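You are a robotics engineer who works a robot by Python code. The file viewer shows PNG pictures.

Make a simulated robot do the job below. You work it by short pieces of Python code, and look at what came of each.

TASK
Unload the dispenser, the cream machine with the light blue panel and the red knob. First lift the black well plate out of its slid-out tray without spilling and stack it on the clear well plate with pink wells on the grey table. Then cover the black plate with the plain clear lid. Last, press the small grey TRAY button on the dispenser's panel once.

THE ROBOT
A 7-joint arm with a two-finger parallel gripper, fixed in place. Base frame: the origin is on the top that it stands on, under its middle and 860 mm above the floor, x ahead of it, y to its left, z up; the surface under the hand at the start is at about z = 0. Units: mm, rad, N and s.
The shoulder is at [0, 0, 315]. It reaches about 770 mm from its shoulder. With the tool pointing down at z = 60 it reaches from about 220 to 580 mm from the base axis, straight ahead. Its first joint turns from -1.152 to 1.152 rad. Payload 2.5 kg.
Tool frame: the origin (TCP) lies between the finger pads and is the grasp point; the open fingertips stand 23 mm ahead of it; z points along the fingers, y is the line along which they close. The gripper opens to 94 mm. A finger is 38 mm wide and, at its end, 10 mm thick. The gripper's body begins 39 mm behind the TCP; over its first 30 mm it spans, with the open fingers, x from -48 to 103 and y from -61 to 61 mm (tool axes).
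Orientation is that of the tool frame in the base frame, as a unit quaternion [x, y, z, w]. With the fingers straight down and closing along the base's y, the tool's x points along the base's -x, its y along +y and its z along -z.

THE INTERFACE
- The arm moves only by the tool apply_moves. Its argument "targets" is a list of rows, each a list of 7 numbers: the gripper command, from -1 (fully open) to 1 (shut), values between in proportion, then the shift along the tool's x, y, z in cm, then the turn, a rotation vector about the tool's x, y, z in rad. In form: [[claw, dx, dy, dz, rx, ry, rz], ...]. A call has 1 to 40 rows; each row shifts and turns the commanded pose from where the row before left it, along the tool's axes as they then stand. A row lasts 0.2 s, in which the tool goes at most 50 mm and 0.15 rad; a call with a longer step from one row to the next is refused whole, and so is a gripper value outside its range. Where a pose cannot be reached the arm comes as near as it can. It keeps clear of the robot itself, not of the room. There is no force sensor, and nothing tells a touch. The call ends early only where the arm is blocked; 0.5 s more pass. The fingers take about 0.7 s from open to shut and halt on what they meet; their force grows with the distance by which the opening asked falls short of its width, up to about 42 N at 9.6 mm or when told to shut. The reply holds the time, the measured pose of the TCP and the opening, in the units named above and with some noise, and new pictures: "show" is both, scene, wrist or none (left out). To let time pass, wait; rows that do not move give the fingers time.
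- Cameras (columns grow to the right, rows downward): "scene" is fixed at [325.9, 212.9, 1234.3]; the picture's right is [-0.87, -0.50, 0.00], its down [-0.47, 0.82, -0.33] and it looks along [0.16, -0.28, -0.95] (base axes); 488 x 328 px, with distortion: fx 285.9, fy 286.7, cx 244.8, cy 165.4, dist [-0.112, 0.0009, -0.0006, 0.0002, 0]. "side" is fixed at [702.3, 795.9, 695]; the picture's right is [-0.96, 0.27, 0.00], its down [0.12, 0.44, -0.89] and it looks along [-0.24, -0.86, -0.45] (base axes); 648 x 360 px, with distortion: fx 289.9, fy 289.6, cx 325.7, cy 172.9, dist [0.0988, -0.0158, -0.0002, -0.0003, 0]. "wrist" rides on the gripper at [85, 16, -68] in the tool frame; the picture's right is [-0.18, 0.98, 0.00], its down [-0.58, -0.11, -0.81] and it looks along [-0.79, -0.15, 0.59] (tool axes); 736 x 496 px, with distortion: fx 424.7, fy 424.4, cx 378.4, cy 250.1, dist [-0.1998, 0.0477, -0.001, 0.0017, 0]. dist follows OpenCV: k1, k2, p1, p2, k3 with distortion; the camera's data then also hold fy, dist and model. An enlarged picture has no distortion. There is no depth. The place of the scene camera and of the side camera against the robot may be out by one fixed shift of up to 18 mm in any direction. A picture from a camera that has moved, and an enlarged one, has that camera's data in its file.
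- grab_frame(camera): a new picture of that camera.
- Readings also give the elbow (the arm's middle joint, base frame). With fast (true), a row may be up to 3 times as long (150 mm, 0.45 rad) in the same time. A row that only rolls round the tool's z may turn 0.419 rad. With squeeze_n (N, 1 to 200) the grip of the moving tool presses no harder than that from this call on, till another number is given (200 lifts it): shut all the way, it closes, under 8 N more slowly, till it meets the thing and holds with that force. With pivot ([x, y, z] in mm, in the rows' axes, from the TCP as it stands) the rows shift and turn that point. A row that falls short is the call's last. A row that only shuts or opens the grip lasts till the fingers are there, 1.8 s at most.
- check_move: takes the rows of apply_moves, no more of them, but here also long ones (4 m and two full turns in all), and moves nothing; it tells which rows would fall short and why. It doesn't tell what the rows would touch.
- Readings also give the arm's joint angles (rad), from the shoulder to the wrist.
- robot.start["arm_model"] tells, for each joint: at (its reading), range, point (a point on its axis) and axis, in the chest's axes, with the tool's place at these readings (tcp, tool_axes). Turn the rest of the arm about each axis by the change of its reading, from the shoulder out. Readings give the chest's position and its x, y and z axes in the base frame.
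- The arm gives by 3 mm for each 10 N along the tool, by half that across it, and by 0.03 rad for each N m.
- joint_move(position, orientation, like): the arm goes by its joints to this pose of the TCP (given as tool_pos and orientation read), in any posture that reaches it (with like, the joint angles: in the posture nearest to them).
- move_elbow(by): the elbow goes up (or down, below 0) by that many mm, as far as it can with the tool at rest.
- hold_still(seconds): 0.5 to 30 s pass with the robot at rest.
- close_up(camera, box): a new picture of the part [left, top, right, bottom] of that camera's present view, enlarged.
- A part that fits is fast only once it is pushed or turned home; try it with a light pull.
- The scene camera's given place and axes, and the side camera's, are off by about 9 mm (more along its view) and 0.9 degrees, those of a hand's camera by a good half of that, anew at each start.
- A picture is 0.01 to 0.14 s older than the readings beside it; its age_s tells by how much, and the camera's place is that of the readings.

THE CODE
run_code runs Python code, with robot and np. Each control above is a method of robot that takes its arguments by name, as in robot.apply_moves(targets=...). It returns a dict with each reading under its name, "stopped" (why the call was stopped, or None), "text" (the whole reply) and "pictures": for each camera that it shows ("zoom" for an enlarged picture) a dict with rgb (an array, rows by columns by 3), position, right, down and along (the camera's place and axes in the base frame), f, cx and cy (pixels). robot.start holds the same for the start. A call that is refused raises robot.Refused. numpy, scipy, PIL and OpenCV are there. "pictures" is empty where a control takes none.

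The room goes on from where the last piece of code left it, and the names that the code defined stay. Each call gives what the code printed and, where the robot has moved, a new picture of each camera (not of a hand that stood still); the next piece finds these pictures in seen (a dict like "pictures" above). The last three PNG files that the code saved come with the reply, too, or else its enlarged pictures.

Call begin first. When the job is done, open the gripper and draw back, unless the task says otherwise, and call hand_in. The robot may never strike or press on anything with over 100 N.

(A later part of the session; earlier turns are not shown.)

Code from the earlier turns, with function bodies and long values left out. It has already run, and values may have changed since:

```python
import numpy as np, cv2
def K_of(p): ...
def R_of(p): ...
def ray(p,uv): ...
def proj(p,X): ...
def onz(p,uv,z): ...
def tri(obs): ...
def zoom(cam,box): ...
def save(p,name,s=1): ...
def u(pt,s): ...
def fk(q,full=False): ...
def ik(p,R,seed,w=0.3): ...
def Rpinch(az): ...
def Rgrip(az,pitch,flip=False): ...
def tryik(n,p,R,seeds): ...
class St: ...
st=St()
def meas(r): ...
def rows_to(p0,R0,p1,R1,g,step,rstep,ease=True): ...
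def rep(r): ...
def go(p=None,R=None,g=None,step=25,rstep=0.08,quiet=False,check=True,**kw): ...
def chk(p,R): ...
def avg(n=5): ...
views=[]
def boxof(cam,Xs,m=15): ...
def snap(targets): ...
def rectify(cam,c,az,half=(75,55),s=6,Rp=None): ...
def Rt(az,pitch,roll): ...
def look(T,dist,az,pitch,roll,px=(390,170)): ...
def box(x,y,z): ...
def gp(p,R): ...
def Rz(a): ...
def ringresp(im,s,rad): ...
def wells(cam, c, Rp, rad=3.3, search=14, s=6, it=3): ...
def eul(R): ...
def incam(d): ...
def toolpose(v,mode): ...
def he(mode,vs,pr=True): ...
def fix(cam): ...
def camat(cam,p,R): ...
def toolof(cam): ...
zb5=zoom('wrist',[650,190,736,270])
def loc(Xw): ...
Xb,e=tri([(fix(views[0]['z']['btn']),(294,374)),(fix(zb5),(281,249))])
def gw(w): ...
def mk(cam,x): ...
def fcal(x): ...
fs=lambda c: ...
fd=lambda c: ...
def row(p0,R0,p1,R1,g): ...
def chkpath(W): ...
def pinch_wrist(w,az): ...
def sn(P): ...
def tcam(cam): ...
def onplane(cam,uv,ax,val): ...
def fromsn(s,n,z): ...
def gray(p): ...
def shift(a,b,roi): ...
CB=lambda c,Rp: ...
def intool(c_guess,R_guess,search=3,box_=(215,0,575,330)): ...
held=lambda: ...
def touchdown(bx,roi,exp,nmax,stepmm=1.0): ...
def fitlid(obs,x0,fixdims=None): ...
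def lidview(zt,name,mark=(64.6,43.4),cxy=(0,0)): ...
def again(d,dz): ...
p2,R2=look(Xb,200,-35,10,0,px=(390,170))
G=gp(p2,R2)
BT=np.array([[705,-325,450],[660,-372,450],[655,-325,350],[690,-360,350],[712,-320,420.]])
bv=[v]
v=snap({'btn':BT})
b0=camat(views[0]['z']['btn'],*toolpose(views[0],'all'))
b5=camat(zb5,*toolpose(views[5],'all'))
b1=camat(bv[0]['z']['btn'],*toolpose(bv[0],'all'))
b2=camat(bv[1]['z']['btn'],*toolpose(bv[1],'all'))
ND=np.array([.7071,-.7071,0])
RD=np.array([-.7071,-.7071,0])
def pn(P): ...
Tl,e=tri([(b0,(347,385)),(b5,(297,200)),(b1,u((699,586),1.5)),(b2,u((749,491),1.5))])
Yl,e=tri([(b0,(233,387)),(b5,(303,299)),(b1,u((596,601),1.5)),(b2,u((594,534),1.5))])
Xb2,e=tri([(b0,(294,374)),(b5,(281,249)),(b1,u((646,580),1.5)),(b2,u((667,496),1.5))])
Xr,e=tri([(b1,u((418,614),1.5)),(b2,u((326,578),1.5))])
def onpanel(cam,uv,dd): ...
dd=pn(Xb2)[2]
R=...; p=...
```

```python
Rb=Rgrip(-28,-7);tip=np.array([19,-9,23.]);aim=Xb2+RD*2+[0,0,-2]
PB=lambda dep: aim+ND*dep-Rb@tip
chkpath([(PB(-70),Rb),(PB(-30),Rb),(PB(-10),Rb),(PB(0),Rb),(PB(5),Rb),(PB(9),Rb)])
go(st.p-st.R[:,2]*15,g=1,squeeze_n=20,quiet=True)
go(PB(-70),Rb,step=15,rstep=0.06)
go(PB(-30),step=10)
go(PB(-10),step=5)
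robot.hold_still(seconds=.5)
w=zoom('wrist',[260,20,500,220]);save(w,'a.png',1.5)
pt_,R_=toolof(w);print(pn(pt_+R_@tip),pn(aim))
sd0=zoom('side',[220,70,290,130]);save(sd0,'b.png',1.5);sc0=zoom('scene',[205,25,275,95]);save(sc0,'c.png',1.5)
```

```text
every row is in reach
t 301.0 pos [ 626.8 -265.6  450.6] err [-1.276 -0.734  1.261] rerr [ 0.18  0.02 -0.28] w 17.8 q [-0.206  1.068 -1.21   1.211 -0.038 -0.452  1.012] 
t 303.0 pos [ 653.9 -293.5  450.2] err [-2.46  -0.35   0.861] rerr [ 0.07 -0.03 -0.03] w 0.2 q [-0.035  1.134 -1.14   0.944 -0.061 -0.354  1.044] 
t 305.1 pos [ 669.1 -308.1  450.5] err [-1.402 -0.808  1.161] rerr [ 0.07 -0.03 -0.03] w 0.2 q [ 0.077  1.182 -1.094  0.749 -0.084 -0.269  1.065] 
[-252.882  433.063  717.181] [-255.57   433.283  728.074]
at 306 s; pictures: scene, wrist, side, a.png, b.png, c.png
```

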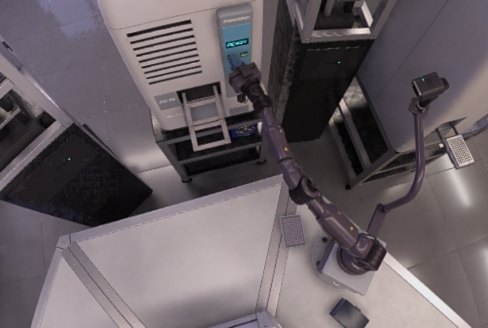

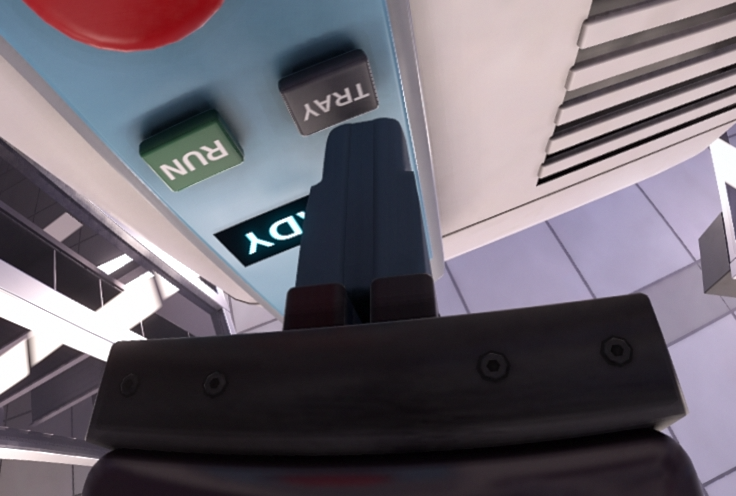

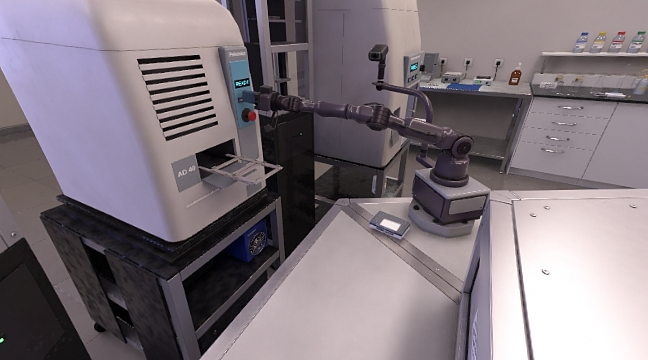

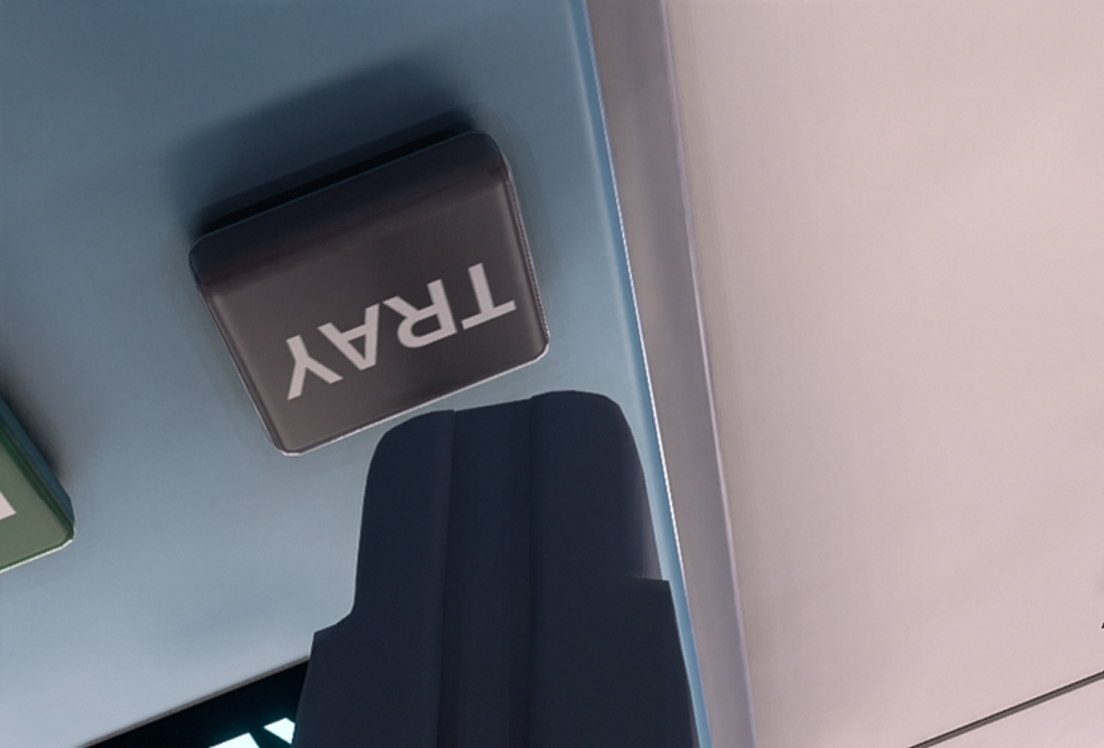

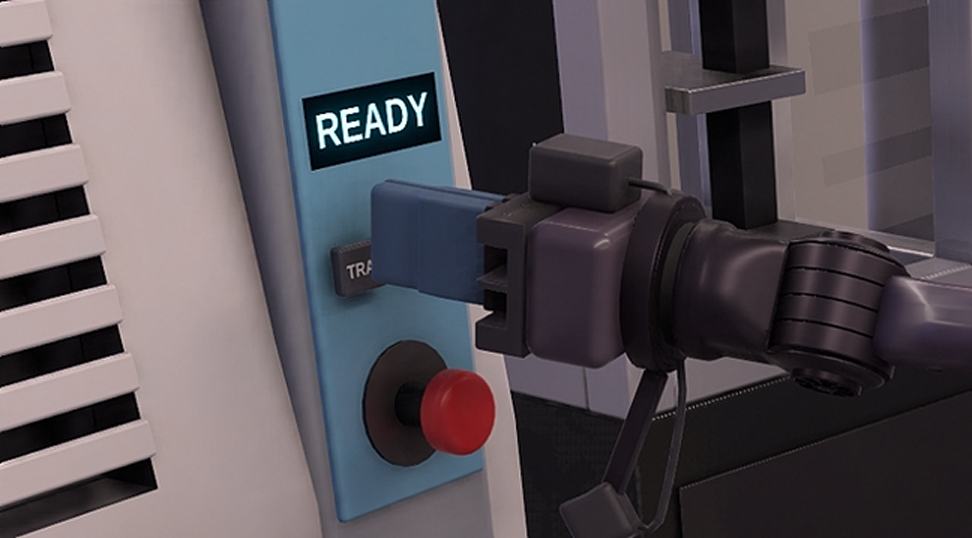

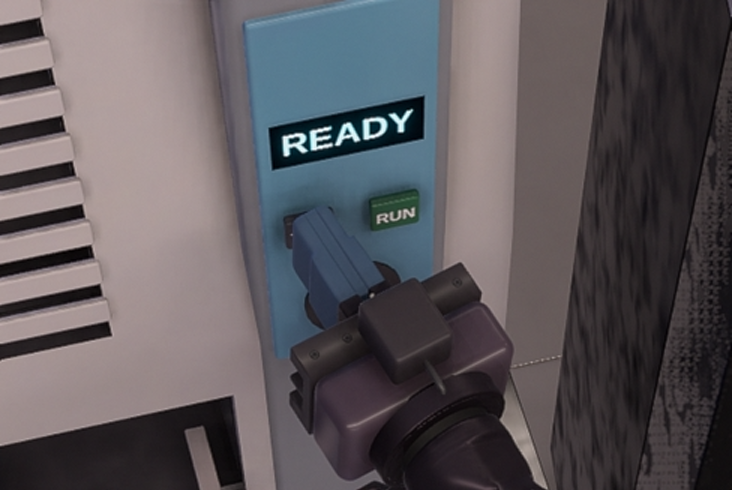

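```python
RP=np.c_[RD,[0,0,1.],np.cross(RD,[0,0,1.])]
def panelimg():
    w=zoom('wrist',[120,20,420,220]);cam=camat(w,st.p,st.R)
    return dict(rgb=rectify(cam,Xb2+RD*20,0,(45,25),10,RP))
ref=panelimg();refs=zoom('side',[180,130,300,210])
ROI_T=(115,315,200,360);ROI_R=(560,200,820,360)
def state():
    im=panelimg();a,ma=shift(ref,im,ROI_T);b,mb=shift(ref,im,ROI_R)
    s=zoom('side',[180,130,300,210]);t,mt=shift(refs,s,(400,130,520,190)) if False else (None,None)
    dif=np.abs(gray(s)-gray(refs))[120:260,250:520]
    return im,(a-b)/10,ma,mb,float((dif>35).mean())
im=ref['rgb'].copy()
for r_ in (ROI_T,ROI_R): cv2.rectangle(im,r_[:2],r_[2:],(0,255,0),1)
go(PB(-3),step=3);robot.hold_still(seconds=.5)
i2,dv,ma,mb,tr=state();print(dv,ma,mb,tr)
save(np.vstack([im,i2['rgb']]),'a.png')
```

```text
t 307.1 pos [ 673.4 -313.4  449.2] err [-2.052 -1.158 -0.139] rerr [ 0.17  0.02 -0.12] w 0.2 q [ 0.117  1.201 -1.077  0.674 -0.094 -0.237  1.072] 
[0.305 0.478] 0.9076684713363647 0.9901841282844543 2.6455026455026456e-05
at 308 s; pictures: scene, wrist, side, a.png
```

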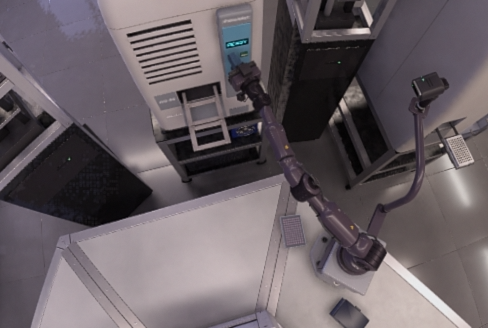

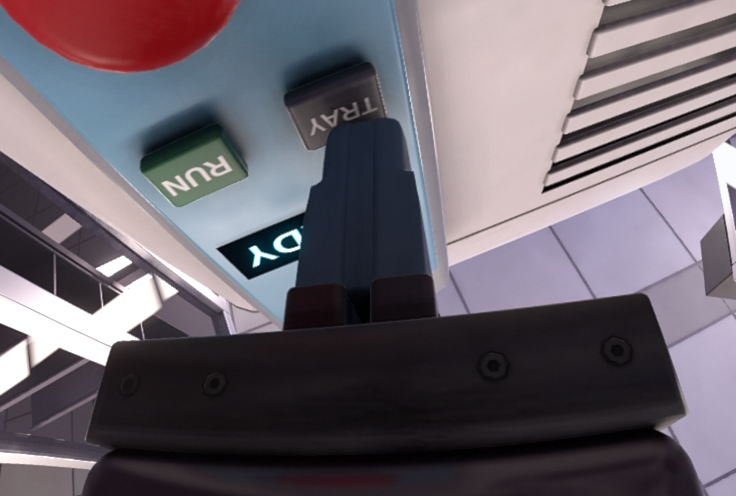

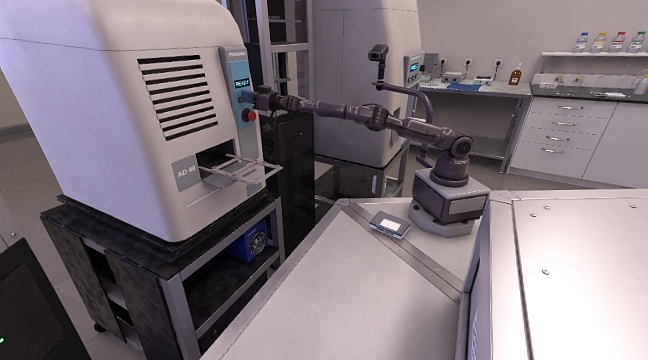

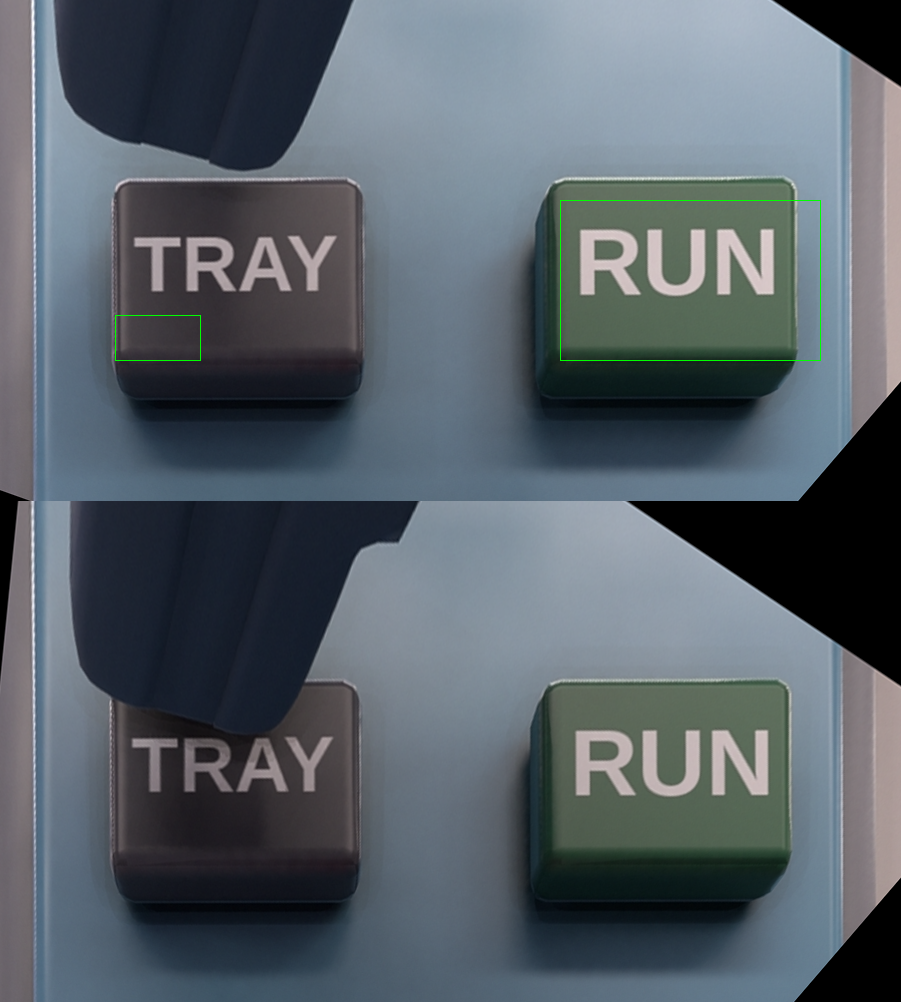

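```python
ref=i2;ROI_T=(138,264,205,302);ims=[];hist=[]
for dep in [0,2,3.5,5,6.5,8]:
    go(PB(dep),step=3,quiet=True);r=robot.hold_still(seconds=.5)
    im,dv,ma,mb,tr=state();ims.append(im['rgb'][130:450]);hist.append(dv[1])
    print(dep,'tip',pn(meas(r)[0]+meas(r)[1]@tip),'travel',dv,round(ma,2),round(mb,2),'tray change',round(tr,4))
    if tr>0.02: print('tray moves');break
    if len(hist)>2 and hist[-1]>1.2 and hist[-1]-hist[-2]<0.25: print('bottomed');break
save(np.vstack(ims),'a.png');save(zoom('side',[170,60,310,210]),'b.png',2)
```

```text
0 tip [-252.247  433.832  726.627] travel [-0.044  0.003] 0.97 1.0 tray change 0.0001
2 tip [-253.665  434.765  728.628] travel [0.312 0.436] 0.95 0.99 tray change 0.0
3.5 tip [-253.594  432.663  730.037] travel [0.61  1.347] 0.93 0.98 tray change 0.1991
tray moves
at 312 s; pictures: scene, wrist, side, a.png, b.png
```

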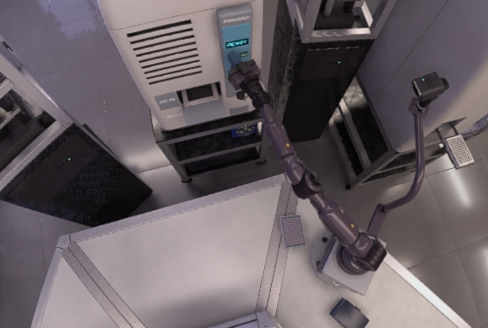

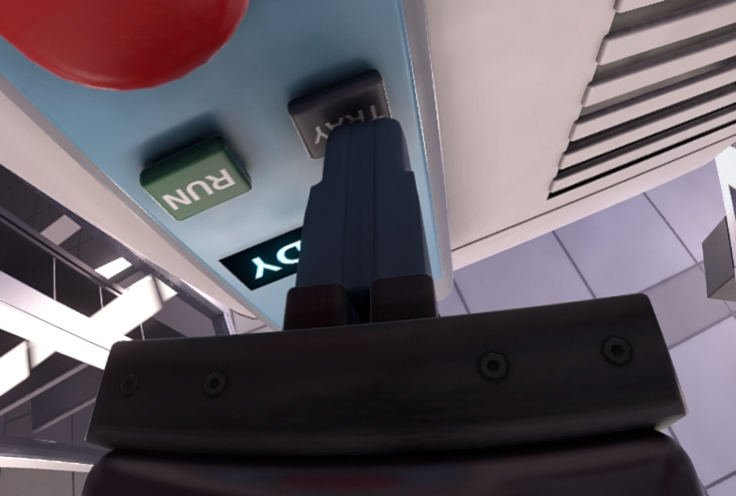

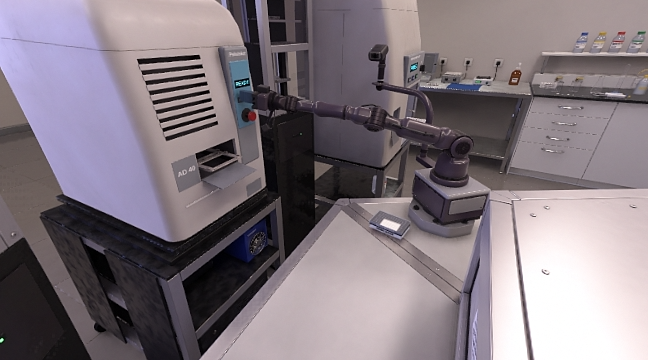

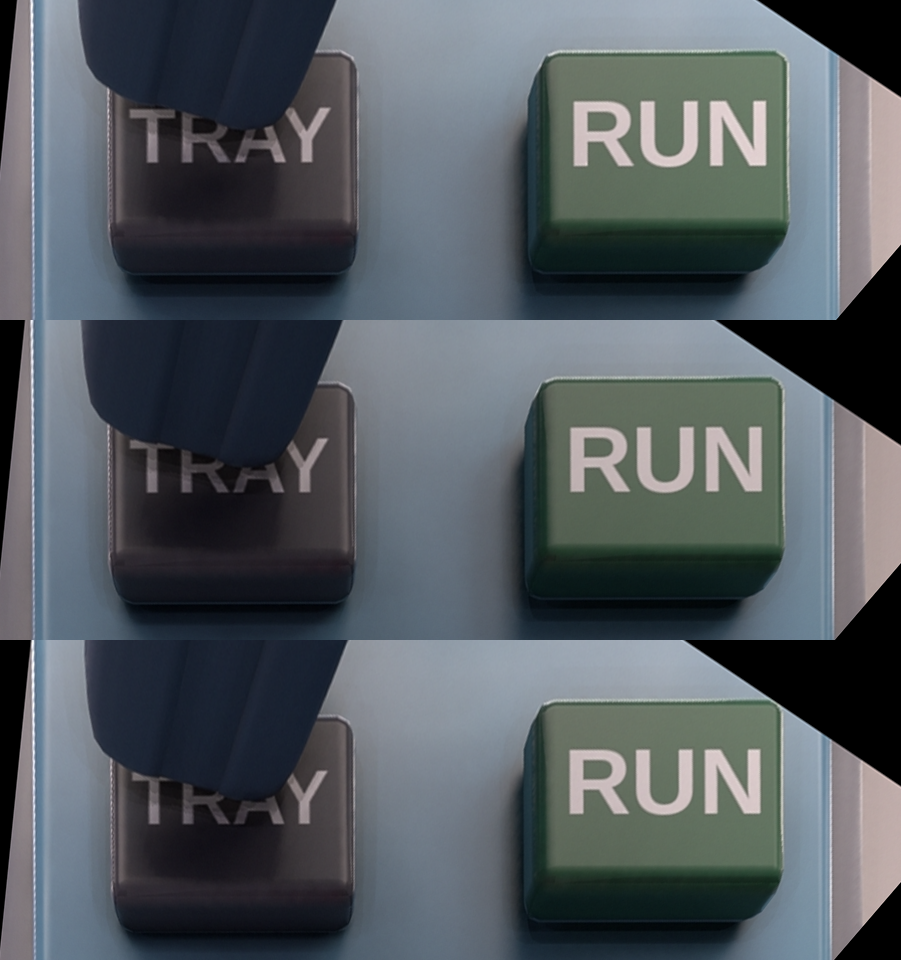

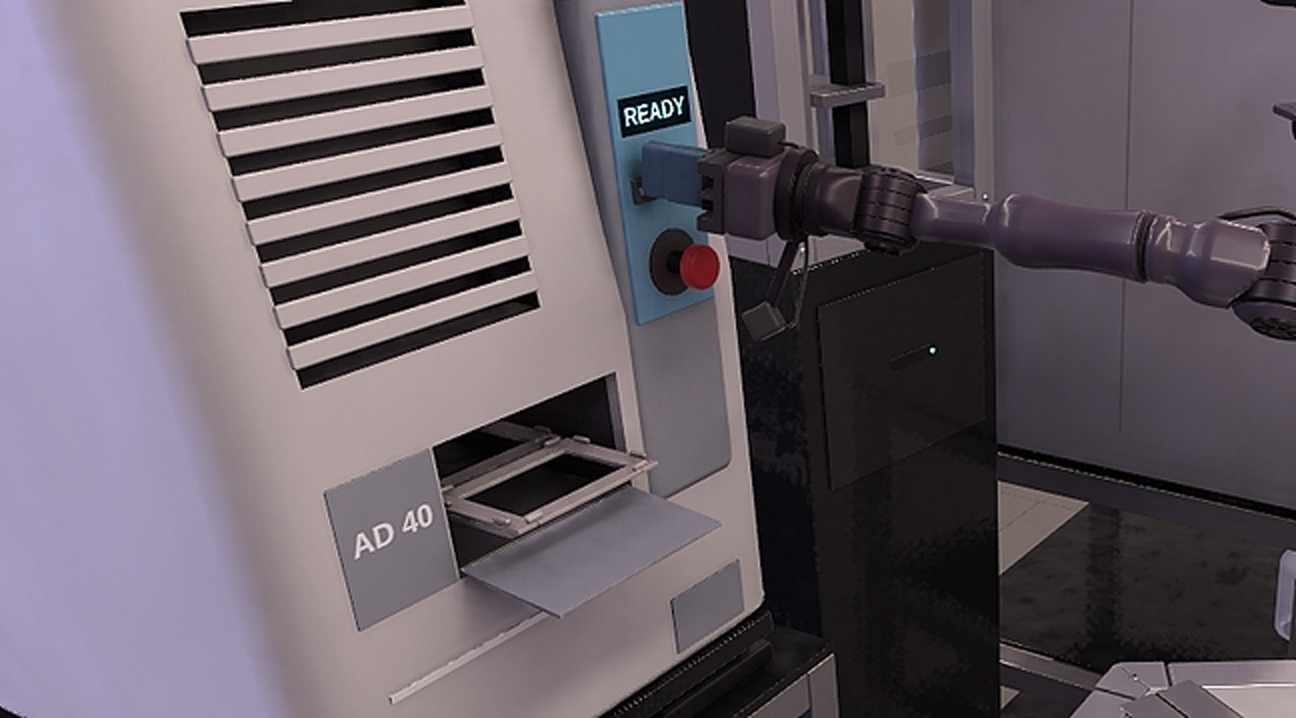

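```python
go(PB(-25),step=10)
go(PB(-110),step=25,quiet=True)
go([450,-160,470],Rgrip(-18,55),g=-1,step=30,rstep=0.1,squeeze_n=200)
rep(robot.hold_still(seconds=4))
save(zoom('side',[150,50,310,230]),'a.png',1.7)
save(zoom('side',[360,200,425,245]),'b.png',1.7)
save(zoom('scene',[255,205,330,260]),'c.png',1.7)
```

```text
t 315.0 pos [ 659.1 -298.1  449.3] err [-0.796 -1.414 -0.039] rerr [ 0.06 -0.12 -0.2 ] w 0.2 q [-0.012  1.159 -1.157  0.894 -0.073 -0.333  1.086] 
t 320.9 pos [ 447.7 -159.4  472.7] err [-2.3  0.6  2.7] rerr [ 0.28 -0.04 -0.13] w 94.1 q [ 0.892  0.197  0.646  1.482 -0.166  0.894  0.091] 
t 324.9 pos [ 447.9 -159.7  472.5] err [-2.1  0.3  2.5] rerr [ 0.19 -0.17 -0.28] w 94.1 q [ 0.894  0.199  0.648  1.482 -0.168  0.892  0.093]
at 325 s; pictures: scene, wrist, side, a.png, b.png, c.png
```

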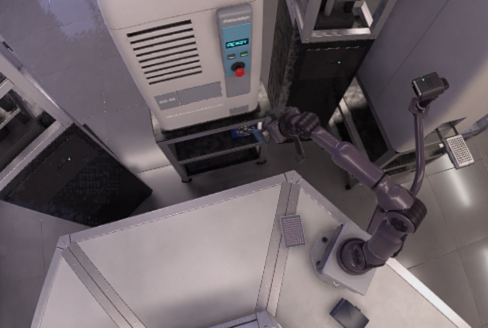

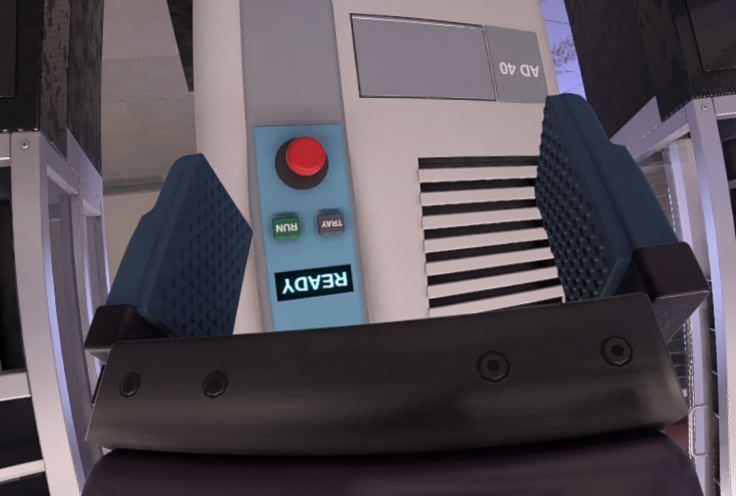

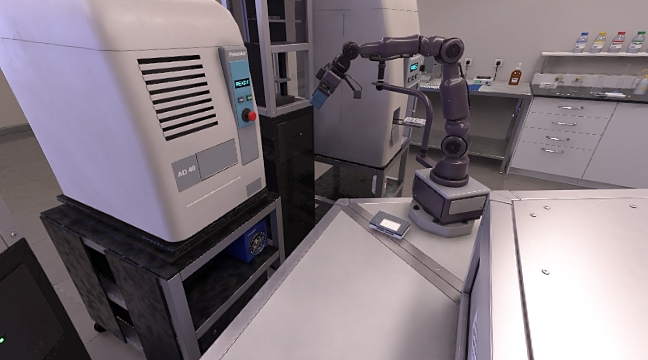

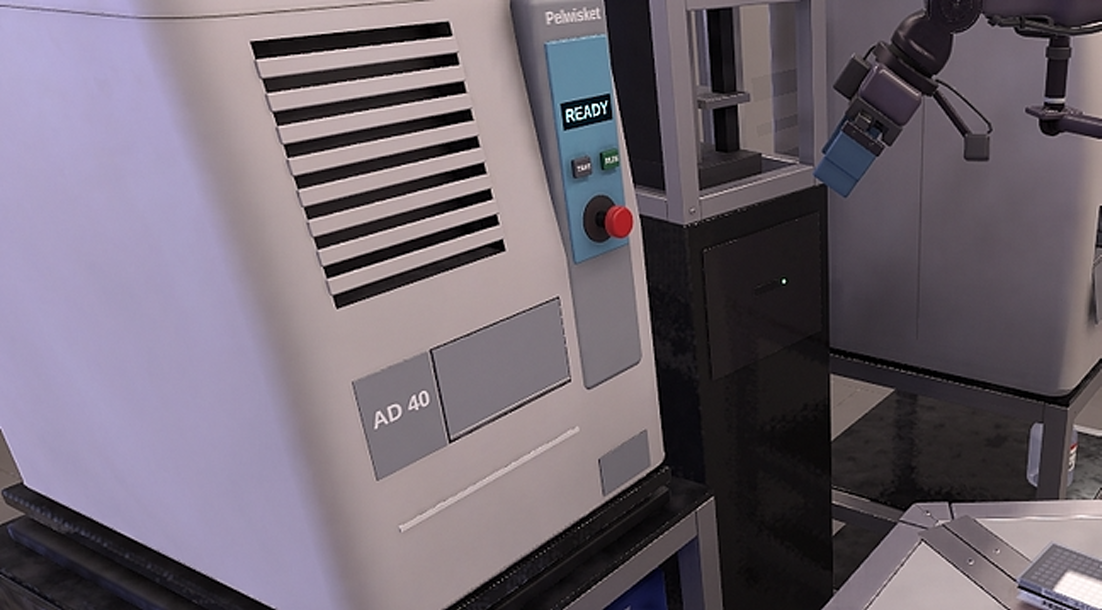

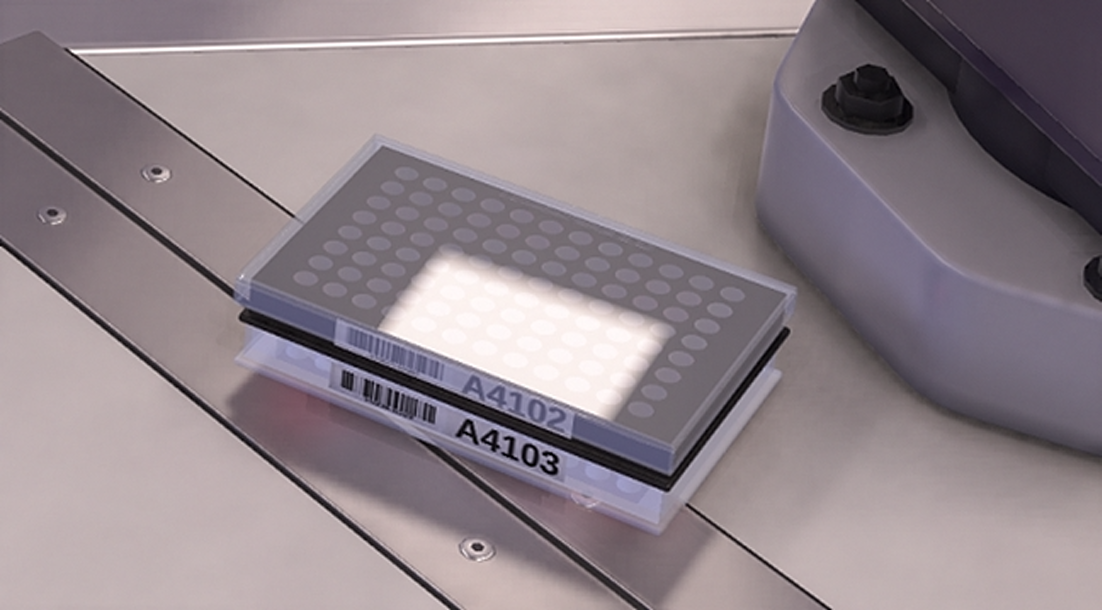

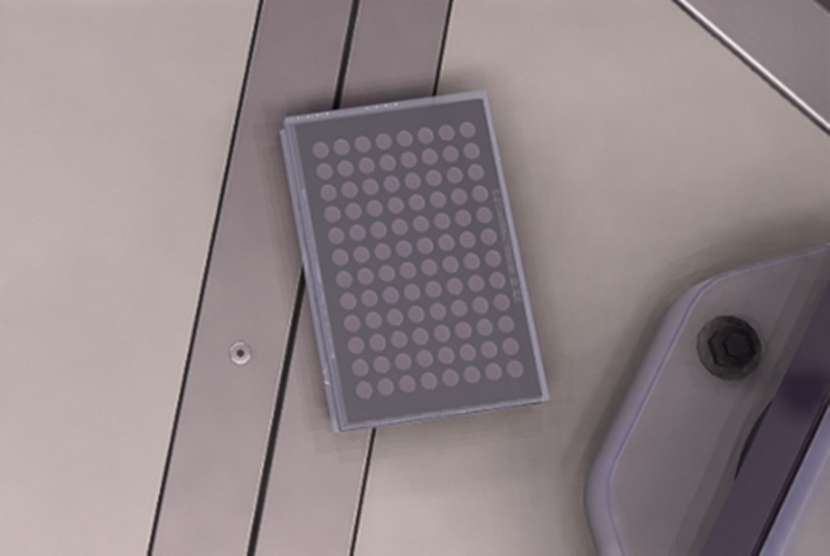

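Request:
hand_in()

```text
Handed in.
```

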